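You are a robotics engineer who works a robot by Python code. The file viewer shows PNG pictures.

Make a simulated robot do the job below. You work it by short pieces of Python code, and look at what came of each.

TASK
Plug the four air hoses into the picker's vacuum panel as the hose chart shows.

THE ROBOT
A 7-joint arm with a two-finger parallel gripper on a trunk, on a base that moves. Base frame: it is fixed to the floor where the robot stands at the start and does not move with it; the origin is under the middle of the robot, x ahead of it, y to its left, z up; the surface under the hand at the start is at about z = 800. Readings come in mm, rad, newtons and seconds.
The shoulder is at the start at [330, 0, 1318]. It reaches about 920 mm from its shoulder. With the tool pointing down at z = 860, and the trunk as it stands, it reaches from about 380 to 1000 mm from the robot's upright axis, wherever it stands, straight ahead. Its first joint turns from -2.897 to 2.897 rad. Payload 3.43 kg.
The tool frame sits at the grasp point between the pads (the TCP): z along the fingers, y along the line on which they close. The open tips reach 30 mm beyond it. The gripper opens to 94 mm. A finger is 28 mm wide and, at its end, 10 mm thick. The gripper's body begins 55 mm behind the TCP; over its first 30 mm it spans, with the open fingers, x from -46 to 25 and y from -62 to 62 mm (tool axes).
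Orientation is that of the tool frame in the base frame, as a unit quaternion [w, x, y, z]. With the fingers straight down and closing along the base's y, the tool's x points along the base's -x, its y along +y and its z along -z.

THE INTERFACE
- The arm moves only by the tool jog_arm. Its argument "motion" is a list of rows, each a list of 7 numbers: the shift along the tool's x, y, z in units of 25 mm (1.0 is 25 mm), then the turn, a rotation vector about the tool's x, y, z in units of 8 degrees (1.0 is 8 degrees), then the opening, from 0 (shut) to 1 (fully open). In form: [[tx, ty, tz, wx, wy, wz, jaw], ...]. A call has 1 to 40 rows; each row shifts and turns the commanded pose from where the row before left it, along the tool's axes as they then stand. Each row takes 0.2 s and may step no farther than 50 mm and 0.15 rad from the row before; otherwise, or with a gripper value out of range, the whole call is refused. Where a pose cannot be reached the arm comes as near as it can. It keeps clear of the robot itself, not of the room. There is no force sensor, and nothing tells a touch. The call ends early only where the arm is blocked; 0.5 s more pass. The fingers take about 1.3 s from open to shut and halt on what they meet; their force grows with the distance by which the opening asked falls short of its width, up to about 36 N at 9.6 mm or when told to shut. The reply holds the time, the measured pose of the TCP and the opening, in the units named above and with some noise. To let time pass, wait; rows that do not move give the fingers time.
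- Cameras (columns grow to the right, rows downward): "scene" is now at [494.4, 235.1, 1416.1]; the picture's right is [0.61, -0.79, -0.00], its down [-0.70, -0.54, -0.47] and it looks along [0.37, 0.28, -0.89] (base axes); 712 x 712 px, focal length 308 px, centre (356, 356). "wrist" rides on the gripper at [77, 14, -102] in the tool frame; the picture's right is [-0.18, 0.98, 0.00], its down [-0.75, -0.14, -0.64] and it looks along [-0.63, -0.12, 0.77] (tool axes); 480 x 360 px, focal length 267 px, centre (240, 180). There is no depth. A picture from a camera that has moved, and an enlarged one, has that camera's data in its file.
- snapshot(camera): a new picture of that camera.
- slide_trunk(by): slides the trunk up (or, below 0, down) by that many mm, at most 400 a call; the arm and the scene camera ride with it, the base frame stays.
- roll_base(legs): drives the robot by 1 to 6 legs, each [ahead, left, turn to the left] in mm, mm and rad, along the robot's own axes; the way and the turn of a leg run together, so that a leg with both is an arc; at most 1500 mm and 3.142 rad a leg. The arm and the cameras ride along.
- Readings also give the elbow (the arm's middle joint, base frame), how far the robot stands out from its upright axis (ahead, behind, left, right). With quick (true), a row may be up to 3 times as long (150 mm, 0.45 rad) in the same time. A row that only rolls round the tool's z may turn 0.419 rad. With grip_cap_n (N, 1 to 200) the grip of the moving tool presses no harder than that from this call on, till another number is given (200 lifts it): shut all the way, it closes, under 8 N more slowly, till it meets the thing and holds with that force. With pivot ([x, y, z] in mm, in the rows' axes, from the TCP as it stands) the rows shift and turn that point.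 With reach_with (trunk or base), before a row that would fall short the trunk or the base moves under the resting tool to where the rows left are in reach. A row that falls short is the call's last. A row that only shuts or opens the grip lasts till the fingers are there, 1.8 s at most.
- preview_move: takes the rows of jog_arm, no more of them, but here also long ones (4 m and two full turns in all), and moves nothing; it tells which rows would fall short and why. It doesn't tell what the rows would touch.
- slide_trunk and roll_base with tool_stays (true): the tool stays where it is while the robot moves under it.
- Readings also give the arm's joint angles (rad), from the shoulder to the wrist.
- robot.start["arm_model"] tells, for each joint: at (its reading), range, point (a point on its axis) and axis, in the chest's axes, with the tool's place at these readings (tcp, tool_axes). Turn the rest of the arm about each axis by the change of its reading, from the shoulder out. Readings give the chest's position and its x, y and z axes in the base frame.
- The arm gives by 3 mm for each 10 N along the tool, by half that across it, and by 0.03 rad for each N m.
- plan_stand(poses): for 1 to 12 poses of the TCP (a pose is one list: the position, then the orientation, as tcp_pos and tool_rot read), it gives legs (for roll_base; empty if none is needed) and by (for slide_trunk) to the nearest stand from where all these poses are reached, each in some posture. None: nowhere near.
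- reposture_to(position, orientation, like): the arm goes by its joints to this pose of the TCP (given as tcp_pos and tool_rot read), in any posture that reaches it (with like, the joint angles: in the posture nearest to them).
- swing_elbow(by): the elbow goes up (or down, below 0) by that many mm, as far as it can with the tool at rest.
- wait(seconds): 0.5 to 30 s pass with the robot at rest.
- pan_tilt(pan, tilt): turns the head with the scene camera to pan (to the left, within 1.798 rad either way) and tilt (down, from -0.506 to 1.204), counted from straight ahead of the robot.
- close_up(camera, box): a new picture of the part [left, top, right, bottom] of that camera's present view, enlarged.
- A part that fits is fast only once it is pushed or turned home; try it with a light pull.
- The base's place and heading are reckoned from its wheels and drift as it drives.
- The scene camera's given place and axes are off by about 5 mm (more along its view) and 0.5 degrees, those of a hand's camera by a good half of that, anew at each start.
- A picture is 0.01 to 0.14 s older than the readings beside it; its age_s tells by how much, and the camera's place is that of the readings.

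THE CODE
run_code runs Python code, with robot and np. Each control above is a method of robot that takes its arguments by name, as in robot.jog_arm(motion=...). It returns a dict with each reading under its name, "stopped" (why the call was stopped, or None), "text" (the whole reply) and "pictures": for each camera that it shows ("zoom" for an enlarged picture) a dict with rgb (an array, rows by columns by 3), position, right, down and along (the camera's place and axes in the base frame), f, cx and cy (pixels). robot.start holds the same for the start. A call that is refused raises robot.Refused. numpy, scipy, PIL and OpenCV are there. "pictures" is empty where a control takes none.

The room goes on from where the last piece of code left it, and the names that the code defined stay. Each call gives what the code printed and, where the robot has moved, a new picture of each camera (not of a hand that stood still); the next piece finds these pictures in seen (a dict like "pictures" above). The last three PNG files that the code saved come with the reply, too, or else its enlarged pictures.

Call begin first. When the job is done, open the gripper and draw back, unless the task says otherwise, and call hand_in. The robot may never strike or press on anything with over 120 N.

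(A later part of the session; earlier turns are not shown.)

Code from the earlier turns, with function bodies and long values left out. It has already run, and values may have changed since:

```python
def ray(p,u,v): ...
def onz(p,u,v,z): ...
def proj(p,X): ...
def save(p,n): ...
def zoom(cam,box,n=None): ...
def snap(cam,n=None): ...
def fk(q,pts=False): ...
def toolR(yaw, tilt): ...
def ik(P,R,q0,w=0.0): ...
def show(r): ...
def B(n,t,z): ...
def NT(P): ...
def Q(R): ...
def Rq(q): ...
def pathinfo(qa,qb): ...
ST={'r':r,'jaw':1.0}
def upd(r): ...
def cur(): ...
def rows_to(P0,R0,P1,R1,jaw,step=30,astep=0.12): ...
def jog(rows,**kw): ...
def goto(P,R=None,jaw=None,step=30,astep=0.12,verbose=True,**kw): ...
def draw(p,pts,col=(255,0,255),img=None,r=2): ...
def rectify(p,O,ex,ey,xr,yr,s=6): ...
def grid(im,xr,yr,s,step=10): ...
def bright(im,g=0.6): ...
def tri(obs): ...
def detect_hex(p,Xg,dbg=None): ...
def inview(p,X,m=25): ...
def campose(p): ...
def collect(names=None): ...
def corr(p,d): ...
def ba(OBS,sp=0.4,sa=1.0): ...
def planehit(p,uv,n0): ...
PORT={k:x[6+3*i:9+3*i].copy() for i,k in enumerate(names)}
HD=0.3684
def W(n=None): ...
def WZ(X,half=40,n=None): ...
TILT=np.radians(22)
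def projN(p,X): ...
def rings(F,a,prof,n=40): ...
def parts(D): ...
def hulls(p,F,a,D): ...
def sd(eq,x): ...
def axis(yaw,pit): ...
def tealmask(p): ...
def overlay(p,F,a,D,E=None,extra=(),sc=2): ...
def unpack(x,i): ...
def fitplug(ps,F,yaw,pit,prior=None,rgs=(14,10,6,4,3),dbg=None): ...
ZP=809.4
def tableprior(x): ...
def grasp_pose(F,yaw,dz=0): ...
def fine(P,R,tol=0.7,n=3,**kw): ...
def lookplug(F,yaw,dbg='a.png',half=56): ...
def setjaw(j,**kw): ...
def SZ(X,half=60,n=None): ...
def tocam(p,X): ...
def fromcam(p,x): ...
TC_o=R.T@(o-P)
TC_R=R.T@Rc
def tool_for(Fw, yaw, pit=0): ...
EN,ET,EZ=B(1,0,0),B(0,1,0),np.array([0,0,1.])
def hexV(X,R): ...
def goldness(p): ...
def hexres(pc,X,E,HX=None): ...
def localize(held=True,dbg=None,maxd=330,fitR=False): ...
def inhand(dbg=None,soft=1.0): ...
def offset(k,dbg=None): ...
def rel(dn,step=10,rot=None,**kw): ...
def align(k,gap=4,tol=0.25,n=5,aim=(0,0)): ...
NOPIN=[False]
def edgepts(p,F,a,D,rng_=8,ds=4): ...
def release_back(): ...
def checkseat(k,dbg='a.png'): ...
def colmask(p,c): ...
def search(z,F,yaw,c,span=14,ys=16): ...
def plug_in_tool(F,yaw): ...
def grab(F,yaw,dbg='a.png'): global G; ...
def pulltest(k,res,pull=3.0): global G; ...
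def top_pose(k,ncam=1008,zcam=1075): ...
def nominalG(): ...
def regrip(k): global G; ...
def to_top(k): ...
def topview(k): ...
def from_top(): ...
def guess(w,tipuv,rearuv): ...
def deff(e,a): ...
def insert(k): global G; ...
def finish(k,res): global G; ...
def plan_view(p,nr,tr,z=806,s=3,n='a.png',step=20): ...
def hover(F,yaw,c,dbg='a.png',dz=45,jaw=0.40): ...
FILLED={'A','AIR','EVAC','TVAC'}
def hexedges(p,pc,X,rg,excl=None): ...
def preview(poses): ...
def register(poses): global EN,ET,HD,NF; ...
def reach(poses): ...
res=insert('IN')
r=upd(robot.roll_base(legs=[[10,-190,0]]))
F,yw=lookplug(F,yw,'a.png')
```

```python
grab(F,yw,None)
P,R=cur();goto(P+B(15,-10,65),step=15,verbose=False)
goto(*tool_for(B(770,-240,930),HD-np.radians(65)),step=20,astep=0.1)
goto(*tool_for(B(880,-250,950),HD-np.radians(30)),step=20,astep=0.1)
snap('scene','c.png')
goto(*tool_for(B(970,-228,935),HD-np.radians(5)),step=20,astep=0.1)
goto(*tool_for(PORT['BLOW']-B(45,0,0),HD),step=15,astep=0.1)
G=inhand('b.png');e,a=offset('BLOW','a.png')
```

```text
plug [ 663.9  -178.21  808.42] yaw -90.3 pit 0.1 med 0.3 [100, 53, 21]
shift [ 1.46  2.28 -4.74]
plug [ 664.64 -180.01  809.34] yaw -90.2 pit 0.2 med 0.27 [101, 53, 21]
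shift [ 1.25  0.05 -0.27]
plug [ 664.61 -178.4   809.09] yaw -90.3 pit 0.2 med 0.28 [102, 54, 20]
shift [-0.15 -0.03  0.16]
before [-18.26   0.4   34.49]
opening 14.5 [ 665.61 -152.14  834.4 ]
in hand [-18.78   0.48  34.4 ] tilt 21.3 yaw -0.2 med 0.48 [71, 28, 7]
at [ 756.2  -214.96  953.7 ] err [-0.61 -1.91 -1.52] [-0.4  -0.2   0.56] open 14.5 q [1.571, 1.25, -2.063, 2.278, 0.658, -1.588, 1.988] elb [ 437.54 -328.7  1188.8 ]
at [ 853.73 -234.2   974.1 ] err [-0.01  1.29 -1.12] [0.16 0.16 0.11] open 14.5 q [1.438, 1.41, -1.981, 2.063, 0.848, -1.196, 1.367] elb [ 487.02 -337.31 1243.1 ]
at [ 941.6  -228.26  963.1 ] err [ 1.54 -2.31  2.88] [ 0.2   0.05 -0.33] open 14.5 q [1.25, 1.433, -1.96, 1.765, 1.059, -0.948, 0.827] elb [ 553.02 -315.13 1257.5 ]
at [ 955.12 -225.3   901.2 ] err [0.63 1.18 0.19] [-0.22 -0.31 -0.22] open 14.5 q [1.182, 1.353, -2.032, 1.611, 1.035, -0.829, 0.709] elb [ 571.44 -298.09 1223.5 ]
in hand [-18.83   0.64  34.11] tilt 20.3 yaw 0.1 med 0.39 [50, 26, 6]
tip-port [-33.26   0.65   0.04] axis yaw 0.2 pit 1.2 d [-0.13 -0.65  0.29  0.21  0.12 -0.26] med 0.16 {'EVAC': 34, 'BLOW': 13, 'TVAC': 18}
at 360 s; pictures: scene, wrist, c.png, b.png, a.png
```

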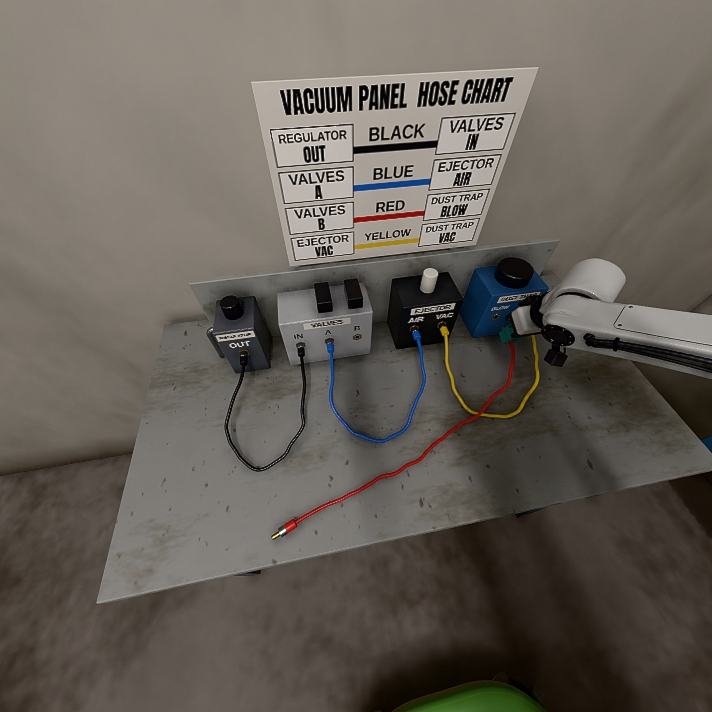

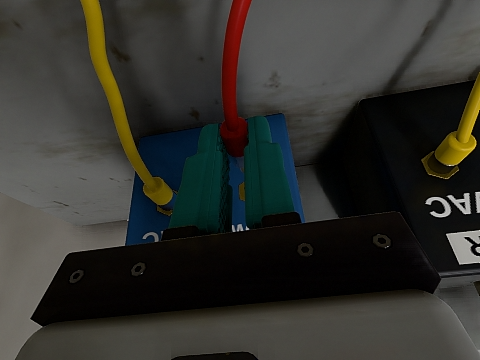

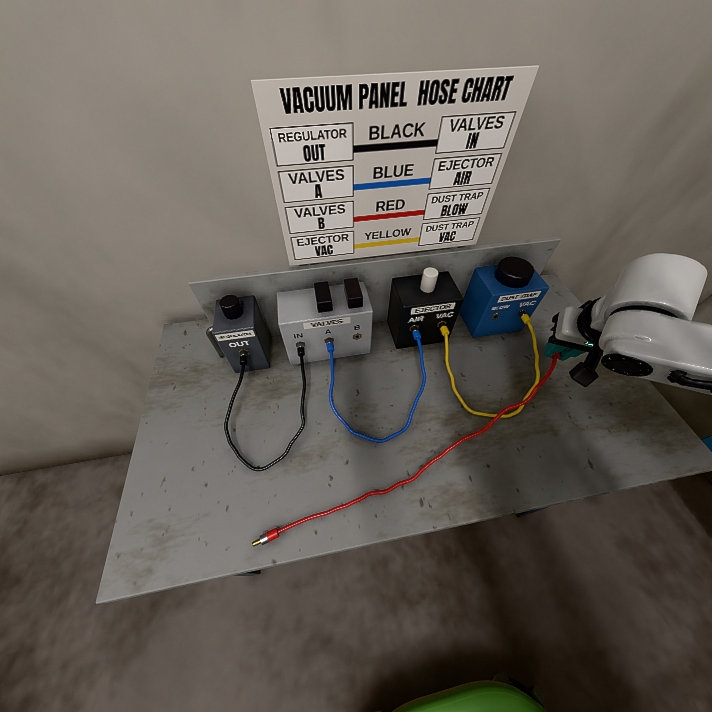

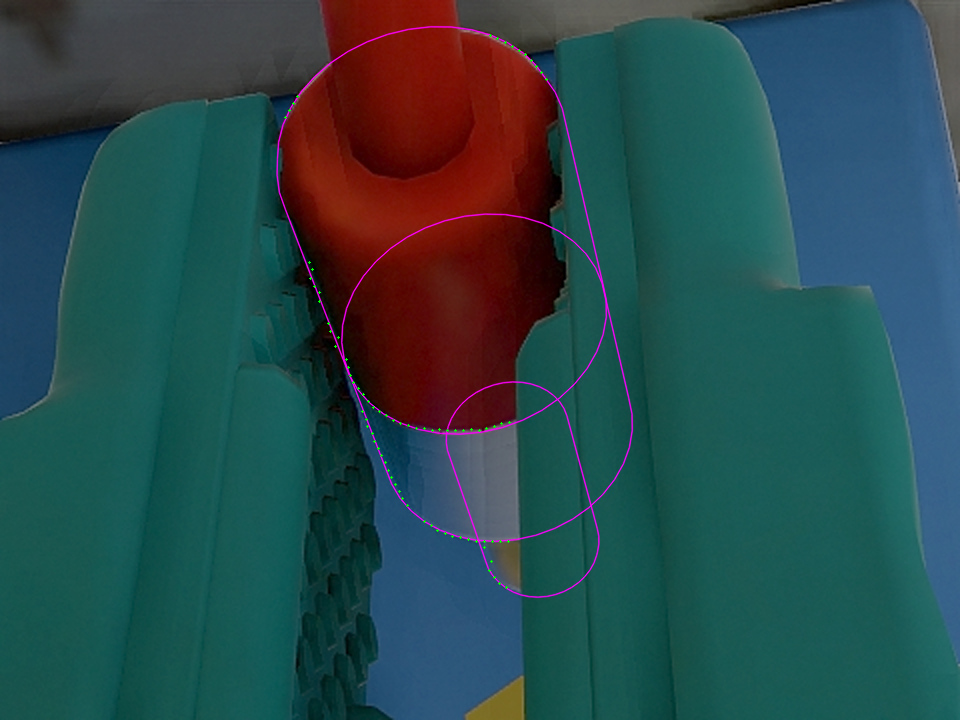

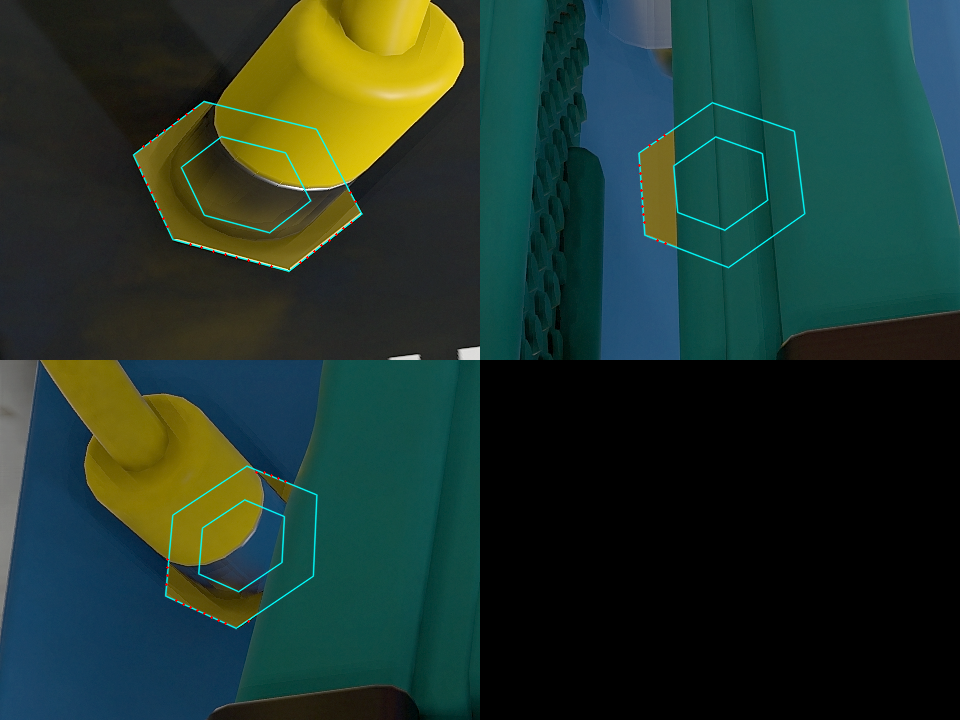

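```python
res=insert('BLOW')
if res and res[1][0]>12.8:
    FILLED.add('BLOW');finish('BLOW',res)
```

```text
tip-port [-33.26   0.65   0.04] axis yaw 0.2 pit 1.2 d [-0.13 -0.65  0.29  0.2   0.11 -0.27] med 0.16 {'EVAC': 34, 'BLOW': 13, 'TVAC': 18}
tip-port [-13.38   1.62  -0.45] axis yaw 0.2 pit 0.1 d [-0.05 -0.25  0.15 -0.22  0.03  0.23] med 0.21 {'EVAC': 34, 'BLOW': 29, 'TVAC': 34}
in hand [-18.89   0.54  34.26] tilt 20.1 yaw -0.0 med 0.39 [50, 27, 7]
tip-port [-13.26   1.48  -0.54] axis yaw 0.0 pit 0.3 d [-0.05 -0.25  0.15 -0.22  0.03  0.24] med 0.21 {'EVAC': 34, 'BLOW': 29, 'TVAC': 34}
tip-port [-3.14  0.11 -0.34] axis yaw 0.0 pit 0.3 d [ 0.85 -0.19 -0.77 -0.34 -0.02 -0.61] med 0.24 {'EVAC': 26, 'BLOW': 22, 'TVAC': 34}
in hand [-19.02   0.55  34.24] tilt 19.6 yaw 0.0 med 0.41 [46, 26, 7]
tip-port [ 4.01 -0.05  0.62] axis yaw 0.1 pit 0.6 d [ 0.45  0.55 -0.41 -0.7   0.18 -0.71] med 0.21 {'BLOW': 15, 'TVAC': 34}
in hand [-19.05   0.49  34.36] tilt 19.3 yaw -0.0 med 0.26 [43, 26, 0]
tip-port [ 8.47 -0.32  0.15] axis yaw 0.1 pit 0.7 d [-0.19  0.02 -0.23 -0.2  -0.12 -1.29] med 0.13 {'BLOW': 9, 'TVAC': 34}
   cmd 9.5 lag 1.0 deff -6.09
in hand [-19.06   0.49  34.42] tilt 18.8 yaw -0.1 med 0.27 [47, 26, 0]
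tip-port [10.59 -0.43 -0.02] axis yaw 0.1 pit 0.8 d [ 0.47 -0.58  0.    0.27  0.35 -0.99] med 0.13 {'BLOW': 9, 'TVAC': 34}
   cmd 14.5 lag 3.9 deff -4.27
in hand [-18.91   0.46  34.38] tilt 17.8 yaw -0.1 med 0.31 [51, 29, 0]
tip-port [13.96 -0.37  0.15] axis yaw -0.1 pit 2.0 d [-0.26  1.06 -0.66 -0.91 -0.3  -1.64] med 0.13 {'BLOW': 7, 'TVAC': 34}
   cmd 17.5 lag 3.5 deff -1.14
in hand [-18.73   0.41  34.55] tilt 17.7 yaw -0.1 med 0.28 [55, 30, 0]
tip-port [14.91 -0.27  0.07] axis yaw 0.1 pit 1.5 d [ 0.38 -0.33  0.31 -0.16  0.42 -1.63] med 0.20 {'BLOW': 6, 'TVAC': 34}
   cmd 20.5 lag 5.6 deff -0.11
in hand [-18.39   0.36  34.59] tilt 17.6 yaw -0.2 med 0.26 [50, 29, 0]
tip-port [15.39 -0.44 -0.33] axis yaw -0.1 pit 1.1 d [ 0.19 -0.24 -0.07 -0.05  0.19 -1.02] med 0.09 {'BLOW': 5, 'TVAC': 34}
   cmd 23.5 lag 8.1 deff -0.11
in hand [-18.06   0.34  35.  ] tilt 18.4 yaw -0.1 med 0.27 [54, 30, 0]
tip-port [15.37 -0.31  0.03] axis yaw 0.1 pit 2.0 d [ 0.16 -0.12  0.12 -0.15  0.23 -1.11] med 0.17 {'BLOW': 6, 'TVAC': 34}
   after pull: deff 0.07
in hand [-17.82   0.31  34.9 ] tilt 18.2 yaw -0.3 med 0.26 [51, 31, 0]
tip-port [15.37 -0.42 -0.36] axis yaw -0.2 pit 0.9 d [ 0.37 -0.23  0.12 -0.2   0.37 -1.54] med 0.18 {'BLOW': 5, 'TVAC': 34}
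   pressed: deff -0.09
opening 33.3 [1005.98 -227.69  902.9 ]
BLOW face-port [-0.87  0.03  0.56] yaw 0.4 pit 0.7 med 0.26 [123, 66, 0] d [-1.03 -0.5   0.81 -0.04 -0.49 -0.09] med 0.23 {'BLOW': 34, 'TVAC': 34}
at 374 s; pictures: scene, wrist, b.png, a.png
```

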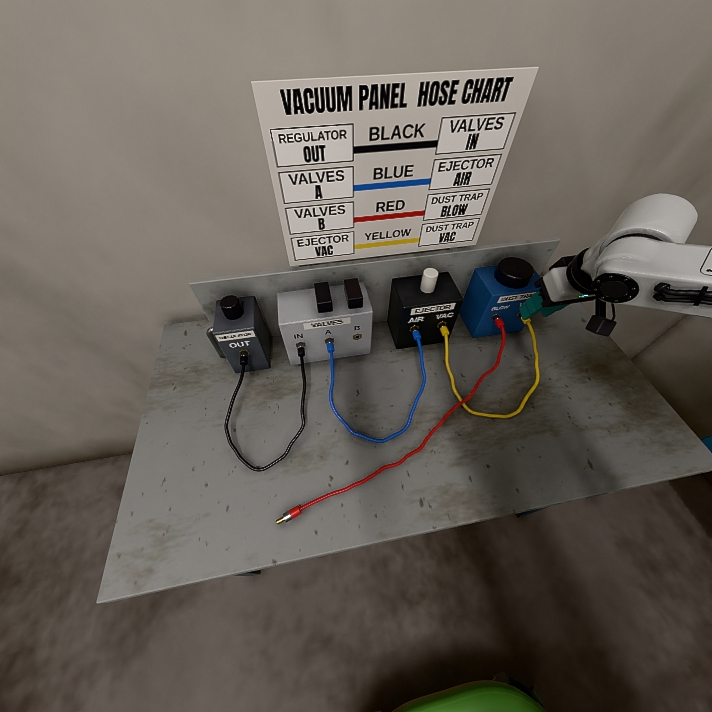

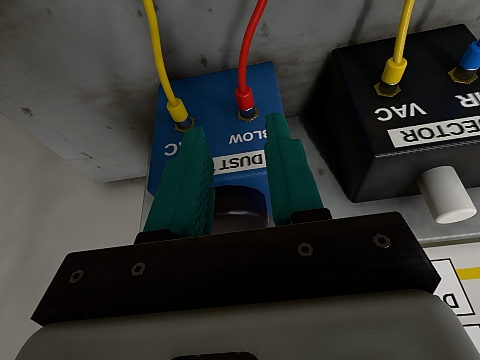

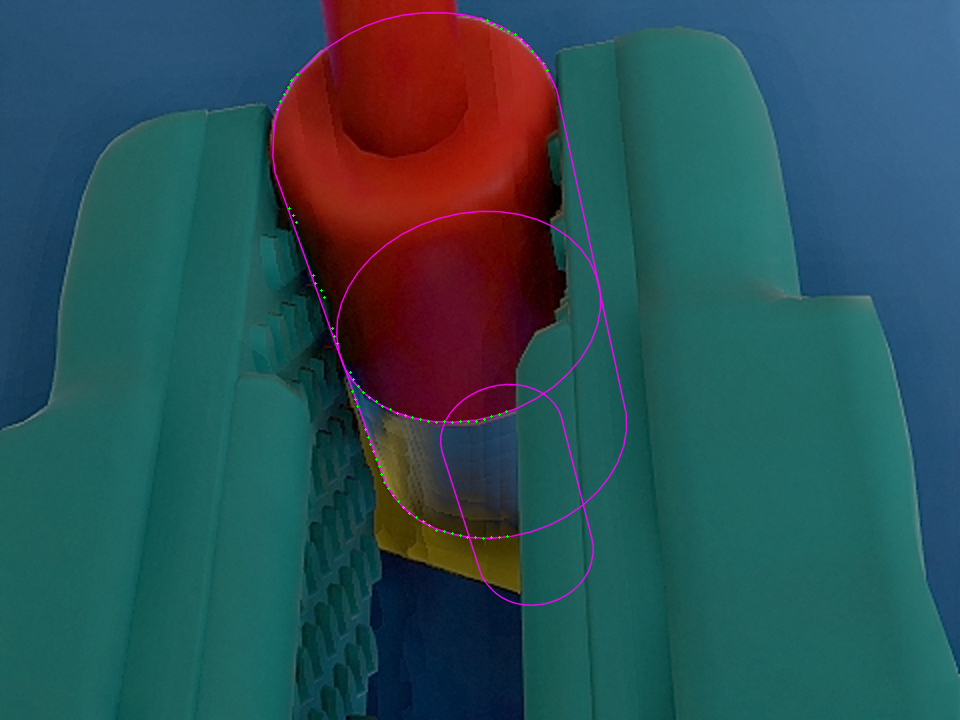

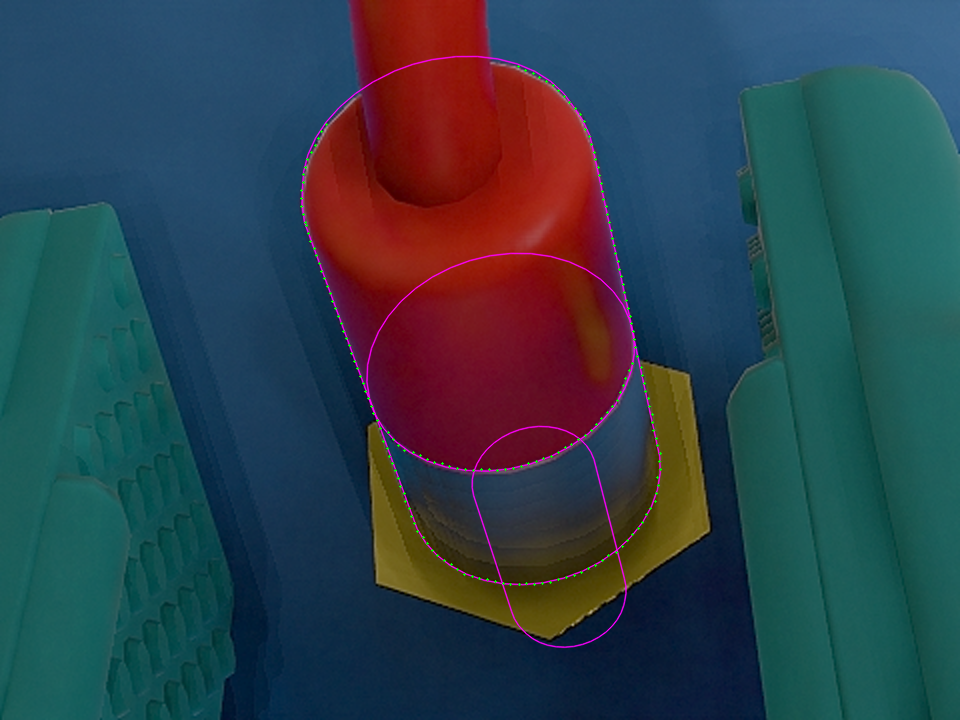

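```python
NOPIN[0]=False
s=seen['scene'];tip=onz(s,276,522,ZP);a=tip-onz(s,300,510,ZP);yw=np.arctan2(a[1],a[0]);print(NT(tip),np.degrees(yw-HD))
F=tip+B(10,0,0)-14*axis(yw,0);ST['jaw']=0.45
mid=(B(820,120,1000),toolR(HD+np.radians(45),TILT))
if reach([mid,grasp_pose(F,yw,75),grasp_pose(F,yw,0)]):
    goto(*mid,verbose=False);goto(*grasp_pose(F,yw,75))
```

```text
[683.39 326.14 809.4 ] 104.97164204763548
every row is in reach
at [701.69 287.58 911.4 ] err [-2.6   2.21  1.4 ] [ 0.   -0.06  0.15] open 42.5 q [0.438, 1.4, -2.187, 2.208, 0.983, -0.824, 0.136] elb [ 743.32 -105.12 1234.1 ]
at 380 s; pictures: scene, wrist
```

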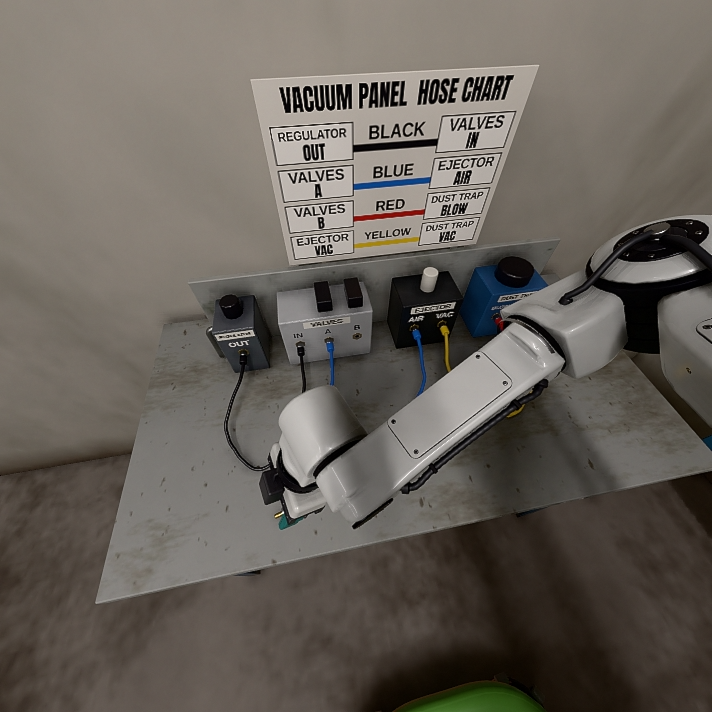

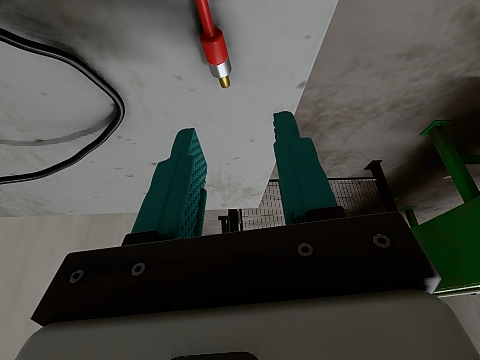

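```python
F,yw=guess(W(),(225,84),(211,36))
F,yw=lookplug(F,yw,'b.png',half=48)
goto(*grasp_pose(F,yw,22),step=15,jaw=0.38)
F,yw=lookplug(F,yw,'a.png')
```

```text
guess [701.15 326.01 809.4 ] 105.23960312375246 41.21104503906564
plug [704.36 314.25 808.28] yaw 105.8 pit 0.1 med 0.31 [105, 64, 36]
at [711.77 288.34 858.  ] err [-0.24  1.24  1.  ] [ 0.11  0.21 -0.08] open 35.7 q [0.421, 1.307, -2.246, 2.072, 0.944, -0.768, 0.063] elb [ 733.86  -97.21 1199.  ]
plug [704.42 313.42 809.45] yaw 106.4 pit 0.0 med 0.5 [44, 14, 8]
at 381 s; pictures: scene, wrist, b.png, a.png
```

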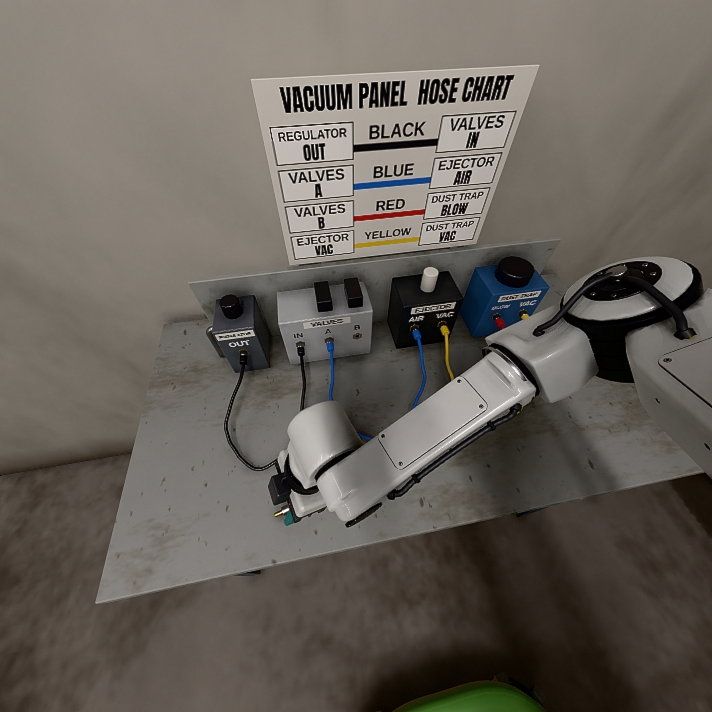

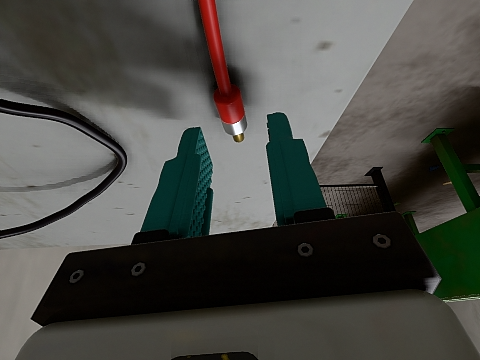

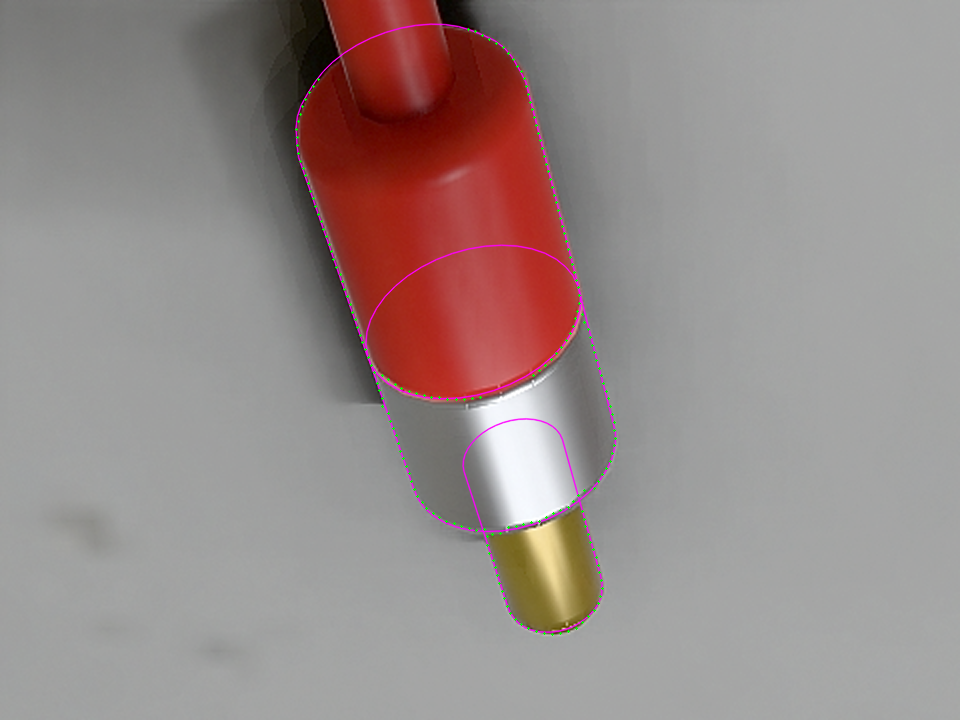

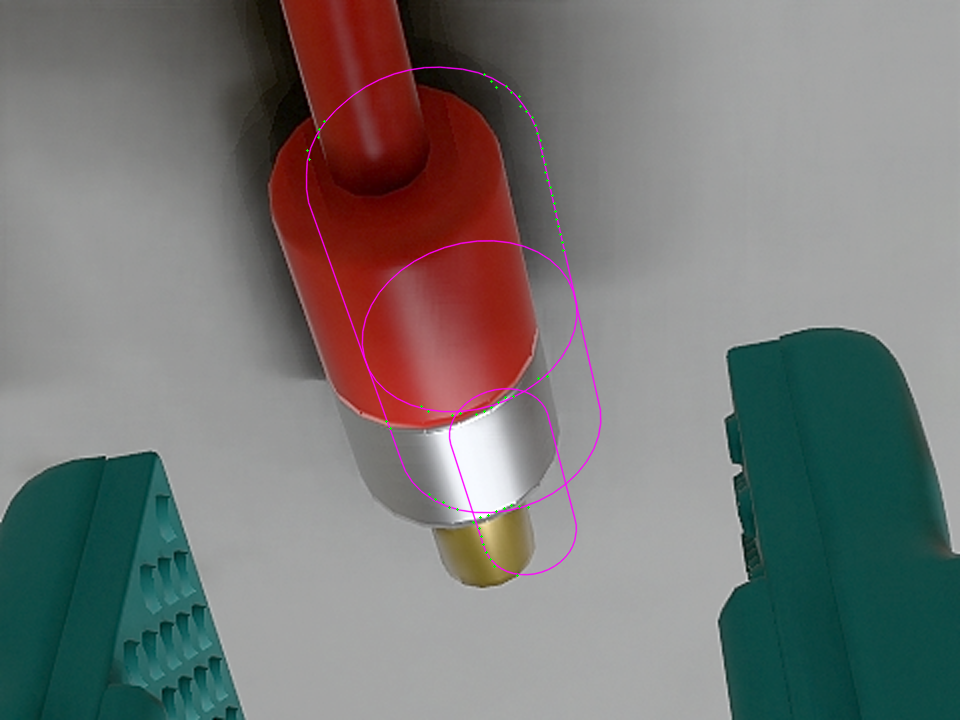

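```python
def track(F,yw,c,dbg=None):
    z=WZ(F-8*axis(yw,0),64);sc,F,yw=search(z,F,yw,c,span=10,ys=8)
    return lookplug(F,yw,dbg)
for i in range(4):
    F,yw=track(F,yw,'red','a.png');upd(robot.wait(seconds=2.0))
F,yw=track(F,yw,'red','a.png')
```

```text
plug [707.5  314.85 809.57] yaw 105.0 pit 0.0 med 0.41 [99, 55, 25]
plug [711.03 315.2  809.87] yaw 104.0 pit 0.1 med 0.44 [96, 53, 25]
plug [714.05 315.66 809.86] yaw 103.3 pit 0.1 med 0.45 [98, 55, 25]
plug [717.06 316.19 809.76] yaw 102.6 pit 0.2 med 0.3 [96, 53, 25]
plug [720.09 316.86 809.56] yaw 101.8 pit 0.3 med 0.25 [96, 54, 25]
at 389 s; pictures: scene, wrist, a.png
```

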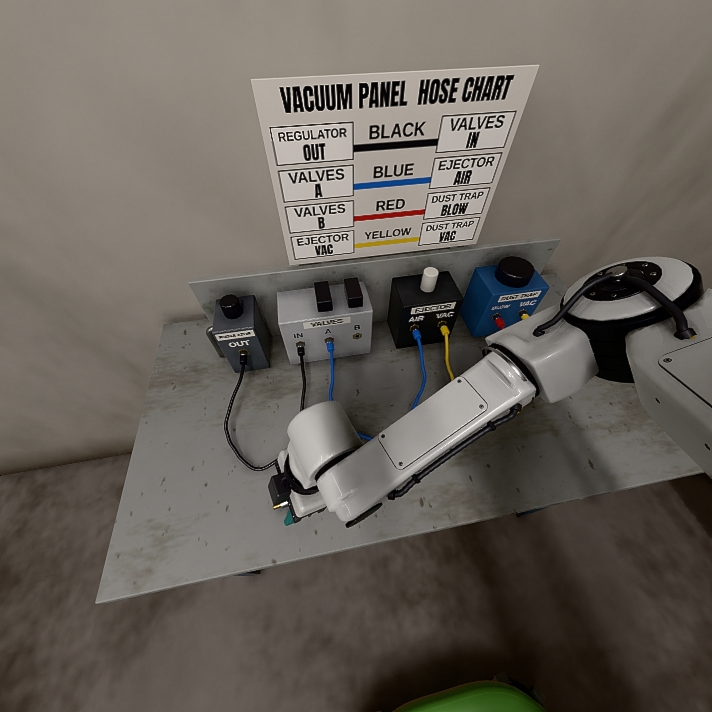

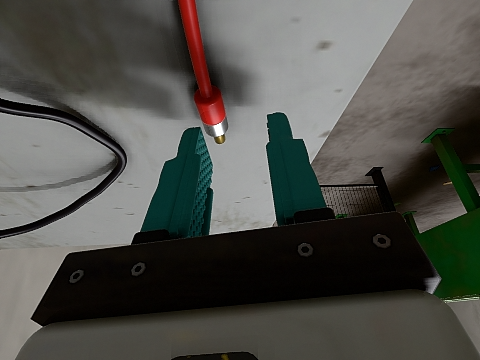

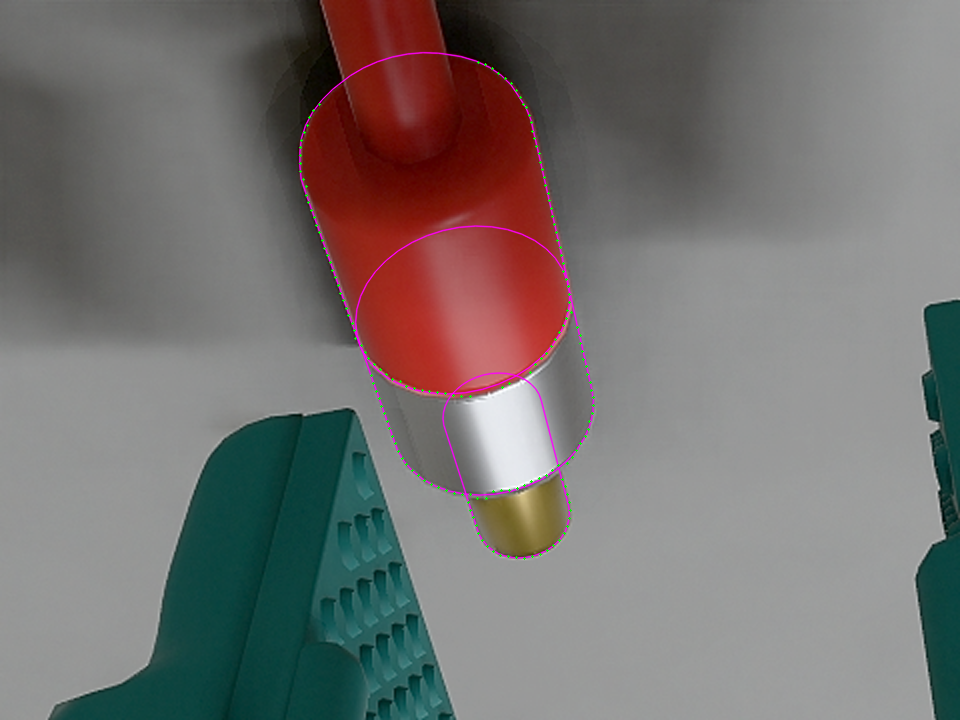

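```python
r=upd(robot.wait(seconds=0.5));print(r['clock'],NT(cur()[0]),r['opening'])
def lead(F,yw,d): return F-d*np.cross(EZ,axis(yw,0))
F,yw=track(lead(F,yw,3),yw,'red')
goto(*grasp_pose(lead(F,yw,2),yw,18),step=10,jaw=0.41,verbose=False)
z=WZ(lead(F,yw,2)-8*axis(yw,0),64);sc,F,yw=search(z,lead(F,yw,2),yw,'red',span=8,ys=6);F,yw=lookplug(F,yw,'b.png')
def need(F,yaw,ld=0):
    w=W();o,Rc=campose(w);Rt=Rc@TC_R.T;Pt=o-Rt@TC_o
    a=axis(yaw,0);l=np.cross(EZ,a);d=(lead(F,yaw,ld)-30.0*a-0.4*l+25.3*EZ)-Pt
    print('shift',np.array([d@a,d@l,d[2]]));return d,d@a,d@l
d,da,dl=need(F,yw,3.5)
ok=abs(dl)<9 and abs(da)<5
if ok:
    rel(NT(d)+[0,0,1.0],step=6)
    F,yw=track(lead(F,yw,2),yw,'red','c.png');d,da,dl=need(F,yw,2.0)
    if abs(da)>1.5 or abs(d[2])>0.8 or abs(dl)>2.5:
        rel(NT(d),step=4);F,yw=track(lead(F,yw,1),yw,'red','c.png');d,da,dl=need(F,yw,0)
    G=plug_in_tool(F,yw)
    g=TC_o+TC_R@G['F'];g[1]=0.4;at=TC_R@G['a'];at[1]=0;at/=np.linalg.norm(at);G=dict(F=TC_R.T@(g-TC_o),a=TC_R.T@at);print('before',g)
    setjaw(0.0);G=inhand('a.png')
```

```text
389.4 [711.86 288.31 858.4 ] 35.7
plug [720.98 317.03 809.51] yaw 101.5 pit 0.3 med 0.26 [94, 54, 25]
plug [721.56 315.08 808.98] yaw 101.2 pit 0.0 med 0.26 [101, 53, 23]
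shift [ -0.91  -1.8  -17.24]
plug [722.39 316.29 809.62] yaw 100.7 pit 0.2 med 0.44 [101, 52, 20]
shift [ 0.98 -0.09 -0.42]
before [-19.1    0.4   35.49]
opening 14.7 [731.06 286.56 836.8 ]
in hand [-18.28   0.59  36.2 ] tilt 22.0 yaw 0.1 med 0.33 [43, 29, 7]
at 393 s; pictures: scene, wrist, b.png, c.png, a.png
```

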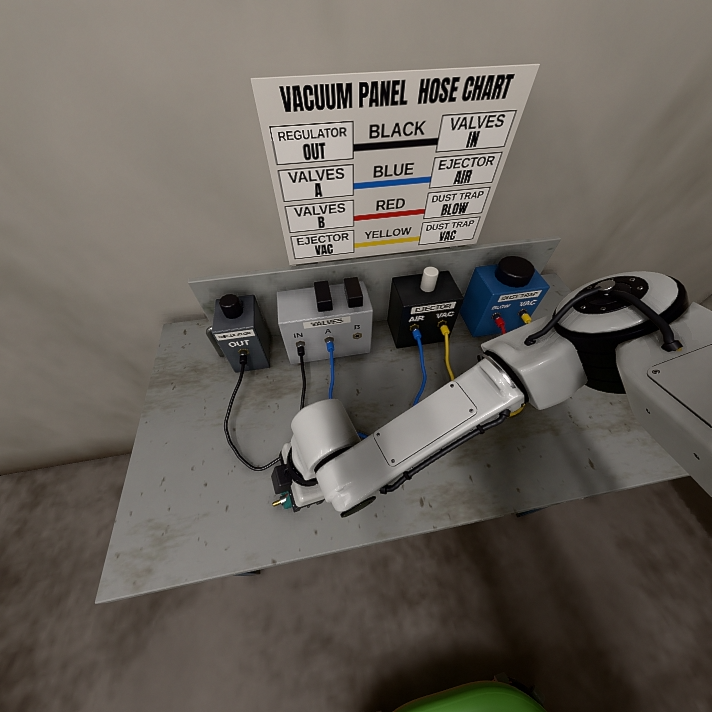

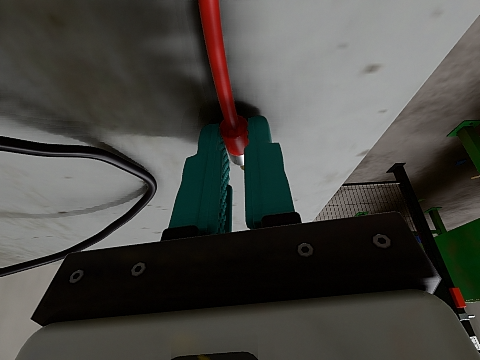

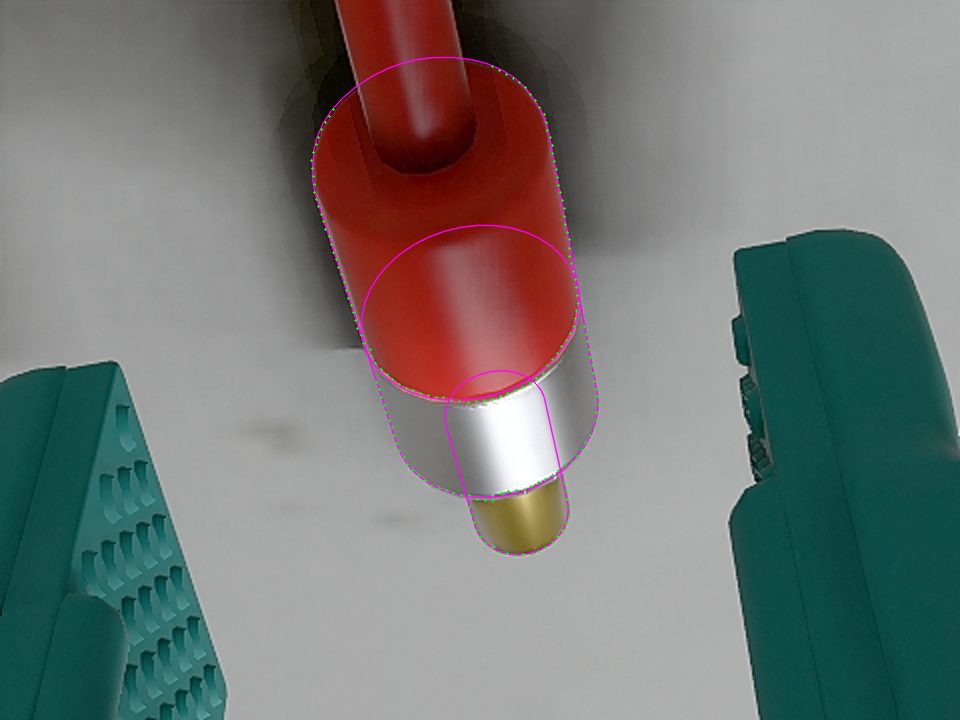

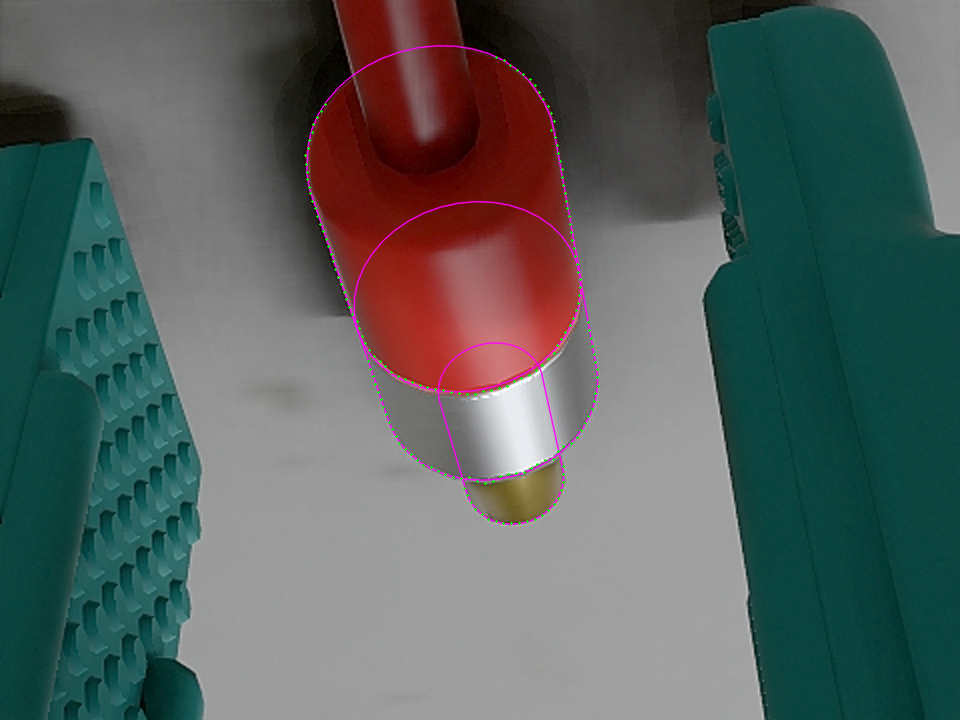

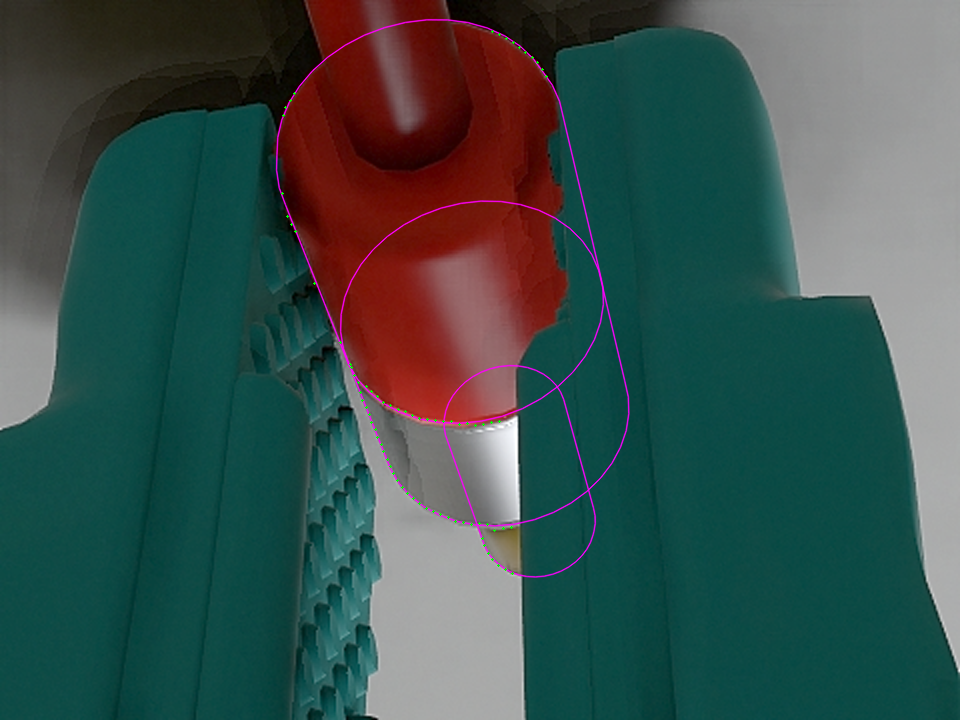

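```python
P,R=cur();goto(P+B(2,-5,20),step=8,verbose=False);goto(P+B(10,-35,70),step=15,verbose=False)
goto(*tool_for(B(800,200,950),HD+np.radians(65)),step=20,astep=0.1)
goto(*tool_for(B(900,140,955),HD+np.radians(28)),step=20,astep=0.1)
snap('scene','c.png')
goto(*tool_for(B(972,118,935),HD+np.radians(5)),step=20,astep=0.1)
goto(*tool_for(PORT['B']-B(45,0,0),HD),step=15,astep=0.1)
G=inhand('b.png');e,a=offset('B','a.png')
```

```text
at [785.99 171.89 976.6 ] err [-1.57 -0.23 -0.11] [-0.16  0.24 -0.08] open 14.7 q [0.808, 1.456, -2.068, 2.342, 0.915, -0.981, 0.6] elb [ 679.27 -222.31 1255.1 ]
at [874.84 125.12 982.  ] err [ 1.55 -0.1   0.29] [ 0.02 -0.42 -0.23] open 14.7 q [0.829, 1.356, -1.965, 2.176, 0.817, -1.176, 1.066] elb [ 670.99 -222.06 1225.8 ]
at [941.43 114.93 960.9 ] err [-0.21  0.1  -0.81] [0.01 0.47 0.32] open 14.7 q [0.717, 1.283, -1.887, 1.934, 0.815, -1.274, 1.312] elb [ 689.62 -184.79 1199.4 ]
at [952.28 114.64 903.4 ] err [-1.69 -0.11  0.91] [0.05 0.1  0.05] open 14.7 q [0.674, 1.189, -1.936, 1.787, 0.717, -1.229, 1.377] elb [ 687.35 -164.34 1168.5 ]
in hand [-18.36   0.68  36.44] tilt 22.1 yaw 0.4 med 0.38 [51, 27, 6]
tip-port [-35.2   -0.25  -0.27] axis yaw 0.4 pit -0.2 d [-0.09  0.43 -0.78  0.19  3.89 -0.28] med 0.27 {'IN': 34, 'A': 33, 'B': 11, 'AIR': 27, 'EVAC': 34}
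at 402 s; pictures: scene, wrist, c.png, b.png, a.png
```

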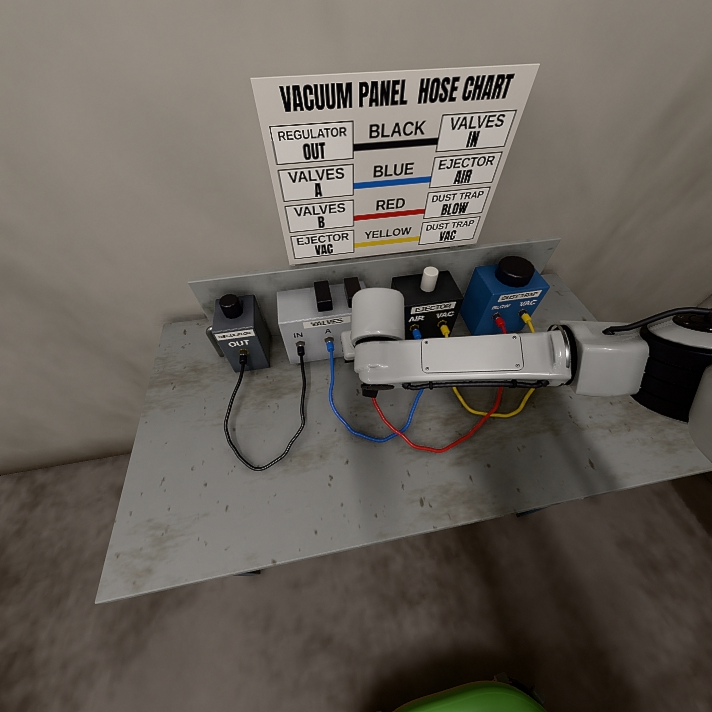

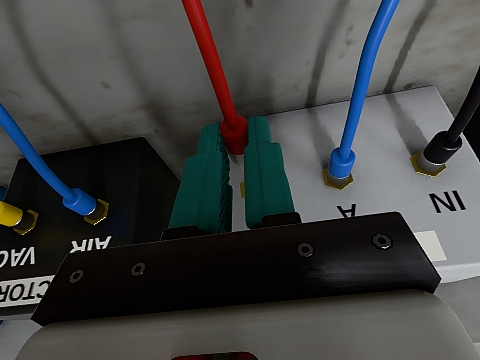

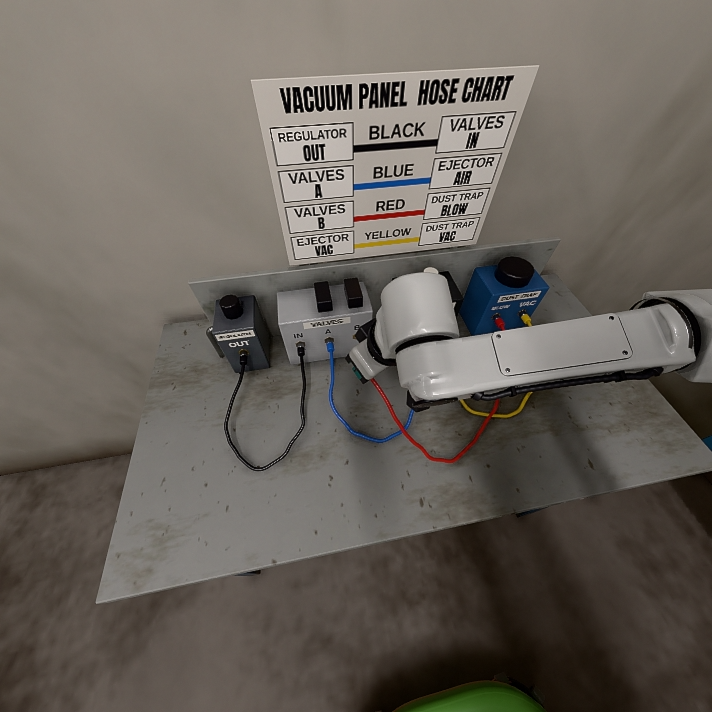

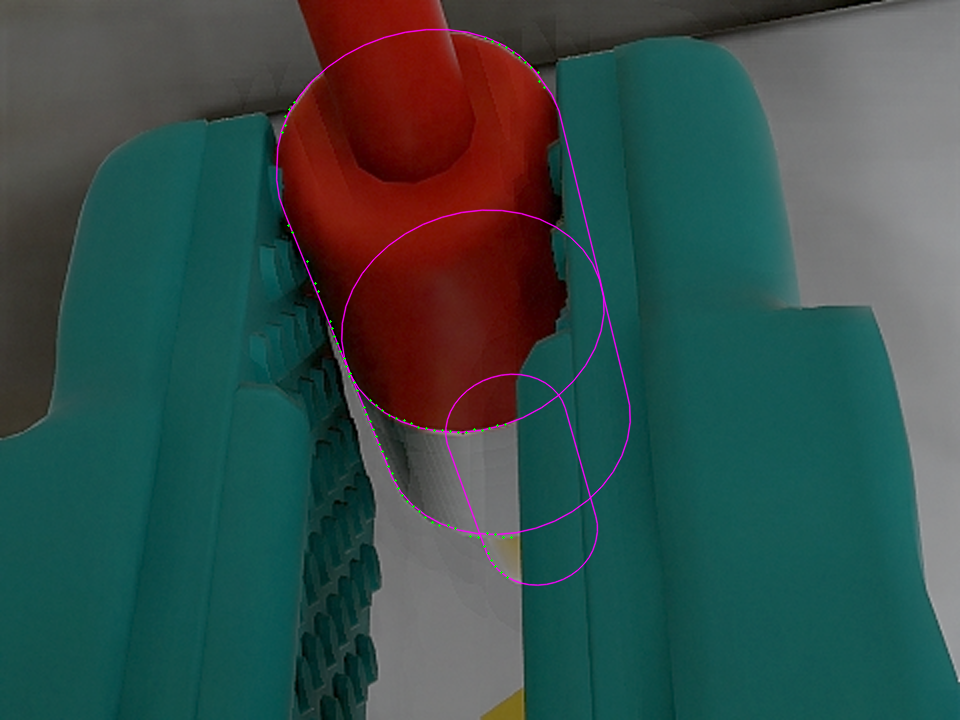

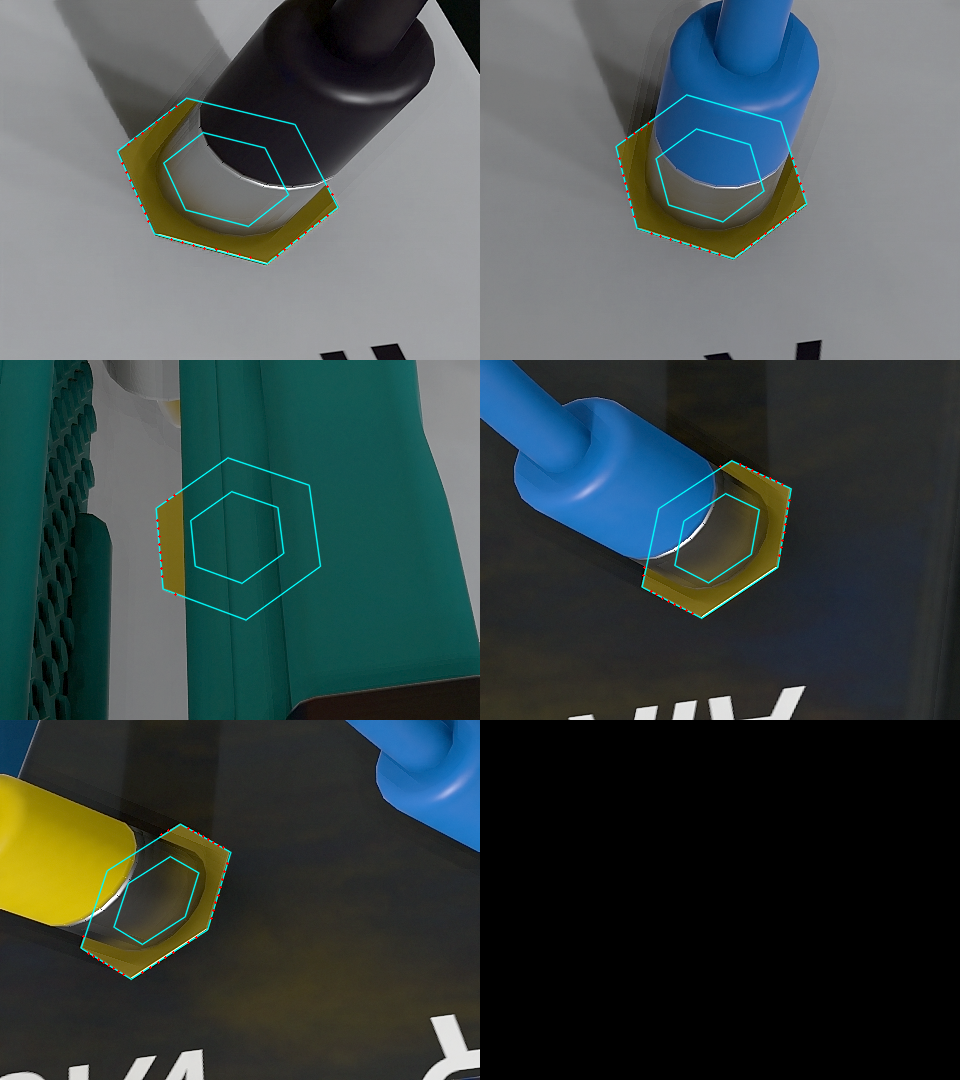

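```python
res=insert('B')
if res and res[1][0]>12.8:
    FILLED.add('B');finish('B',res)
```

```text
tip-port [-35.21  -0.25  -0.27] axis yaw 0.3 pit -0.2 d [-0.1   0.43 -0.78  0.16  3.89 -0.25] med 0.28 {'IN': 34, 'A': 33, 'B': 11, 'AIR': 27, 'EVAC': 35}
tip-port [-13.36  -0.3   -0.4 ] axis yaw 0.4 pit -0.2 d [-0.69 -0.45 -1.93  0.64  0.96 -1.87] med 0.31 {'IN': 34, 'A': 33, 'B': 22, 'AIR': 27}
in hand [-18.59   0.6   36.63] tilt 22.0 yaw 0.4 med 0.46 [50, 28, 7]
tip-port [-13.07  -0.39  -0.46] axis yaw 0.3 pit -0.1 d [-0.69 -0.44 -1.92  0.67  0.92 -1.84] med 0.30 {'IN': 34, 'A': 33, 'B': 22, 'AIR': 27}
tip-port [-3.18 -0.21 -0.71] axis yaw 0.3 pit -0.2 d [ 0.36 -0.36 -0.81  0.51  1.84 -0.36] med 0.25 {'IN': 34, 'A': 33, 'B': 21, 'AIR': 28}
tip-port [-2.77  0.06 -0.33] axis yaw 0.3 pit -0.2 d [ 0.58 -0.16 -0.6   0.57  2.25 -0.09] med 0.31 {'IN': 34, 'A': 33, 'B': 22, 'AIR': 27}
in hand [-18.86   0.53  36.79] tilt 21.3 yaw 0.2 med 0.4 [50, 28, 7]
tip-port [ 4.27 -0.19  0.09] axis yaw -0.0 pit 0.5 d [-1.41  0.38  0.15  0.72  2.45  0.58] med 0.35 {'IN': 34, 'A': 33, 'B': 15, 'AIR': 27}
in hand [-19.01   0.48  36.98] tilt 21.2 yaw 0.2 med 0.41 [52, 28, 0]
tip-port [ 8.96 -0.18 -0.05] axis yaw -0.0 pit 0.4 d [ 0.08 -0.2  -0.54  0.58  2.83 -1.04] med 0.33 {'IN': 30, 'A': 33, 'B': 10, 'AIR': 27}
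   cmd 9.5 lag 0.5 deff -5.81
in hand [-19.12   0.39  37.13] tilt 21.0 yaw 0.1 med 0.43 [51, 29, 0]
tip-port [10.96 -0.19 -0.13] axis yaw -0.1 pit 0.4 d [ 0.19 -1.42 -0.78  1.36  2.68 -0.57] med 0.32 {'IN': 29, 'A': 33, 'B': 8, 'AIR': 28}
   cmd 14.5 lag 3.5 deff -3.91
in hand [-19.18   0.31  37.32] tilt 21.2 yaw 0.0 med 0.44 [47, 29, 0]
tip-port [15.16 -0.2  -0.52] axis yaw -0.2 pit 0.1 d [ 0.24 -0.8  -1.78  0.59  1.32 -0.49] med 0.26 {'A': 33, 'B': 7, 'AIR': 28}
   cmd 17.5 lag 2.3 deff -0.25
in hand [-19.2    0.28  37.43] tilt 21.3 yaw -0.1 med 0.31 [47, 28, 0]
tip-port [15.52 -0.27 -0.62] axis yaw -0.3 pit -0.2 d [ 0.16 -1.54 -0.19  0.97  2.35  0.14] med 0.26 {'IN': 24, 'A': 33, 'B': 6, 'AIR': 30}
   cmd 20.5 lag 5.0 deff 0.09
in hand [-19.24   0.15  37.16] tilt 20.7 yaw -0.3 med 0.26 [45, 29, 0]
tip-port [15.58 -0.26 -0.65] axis yaw -0.5 pit -0.1 d [-0.52 -0.72 -0.74  0.25  1.41 -0.46] med 0.30 {'IN': 23, 'A': 34, 'B': 6, 'AIR': 32}
   cmd 23.5 lag 7.9 deff 0.03
in hand [-19.32   0.14  37.13] tilt 20.2 yaw -0.4 med 0.3 [47, 28, 0]
tip-port [15.75 -0.26 -0.29] axis yaw -0.5 pit 1.5 d [ 0.68 -1.26 -1.35  0.45  0.66 -2.43] med 0.22 {'A': 33, 'B': 6, 'AIR': 29}
   after pull: deff 0.14
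in hand [-19.3    0.13  37.18] tilt 20.2 yaw -0.3 med 0.28 [45, 29, 0]
tip-port [15.77 -0.23 -0.59] axis yaw -0.5 pit 0.4 d [-0.48 -0.71 -1.41  0.81  2.8  -0.41] med 0.31 {'IN': 24, 'A': 33, 'B': 6, 'AIR': 28}
   pressed: deff 0.12
opening 33.1 [1005.32  113.98  905.1 ]
B face-port [ 0.99 -0.02 -0.49] yaw 0.2 pit 2.0 med 0.43 [121, 62, 0] d [-0.38 -0.65  0.32  0.09  2.2  -0.81] med 0.24 {'A': 33, 'B': 34, 'AIR': 28}
at 415 s; pictures: scene, wrist, b.png, a.png
```

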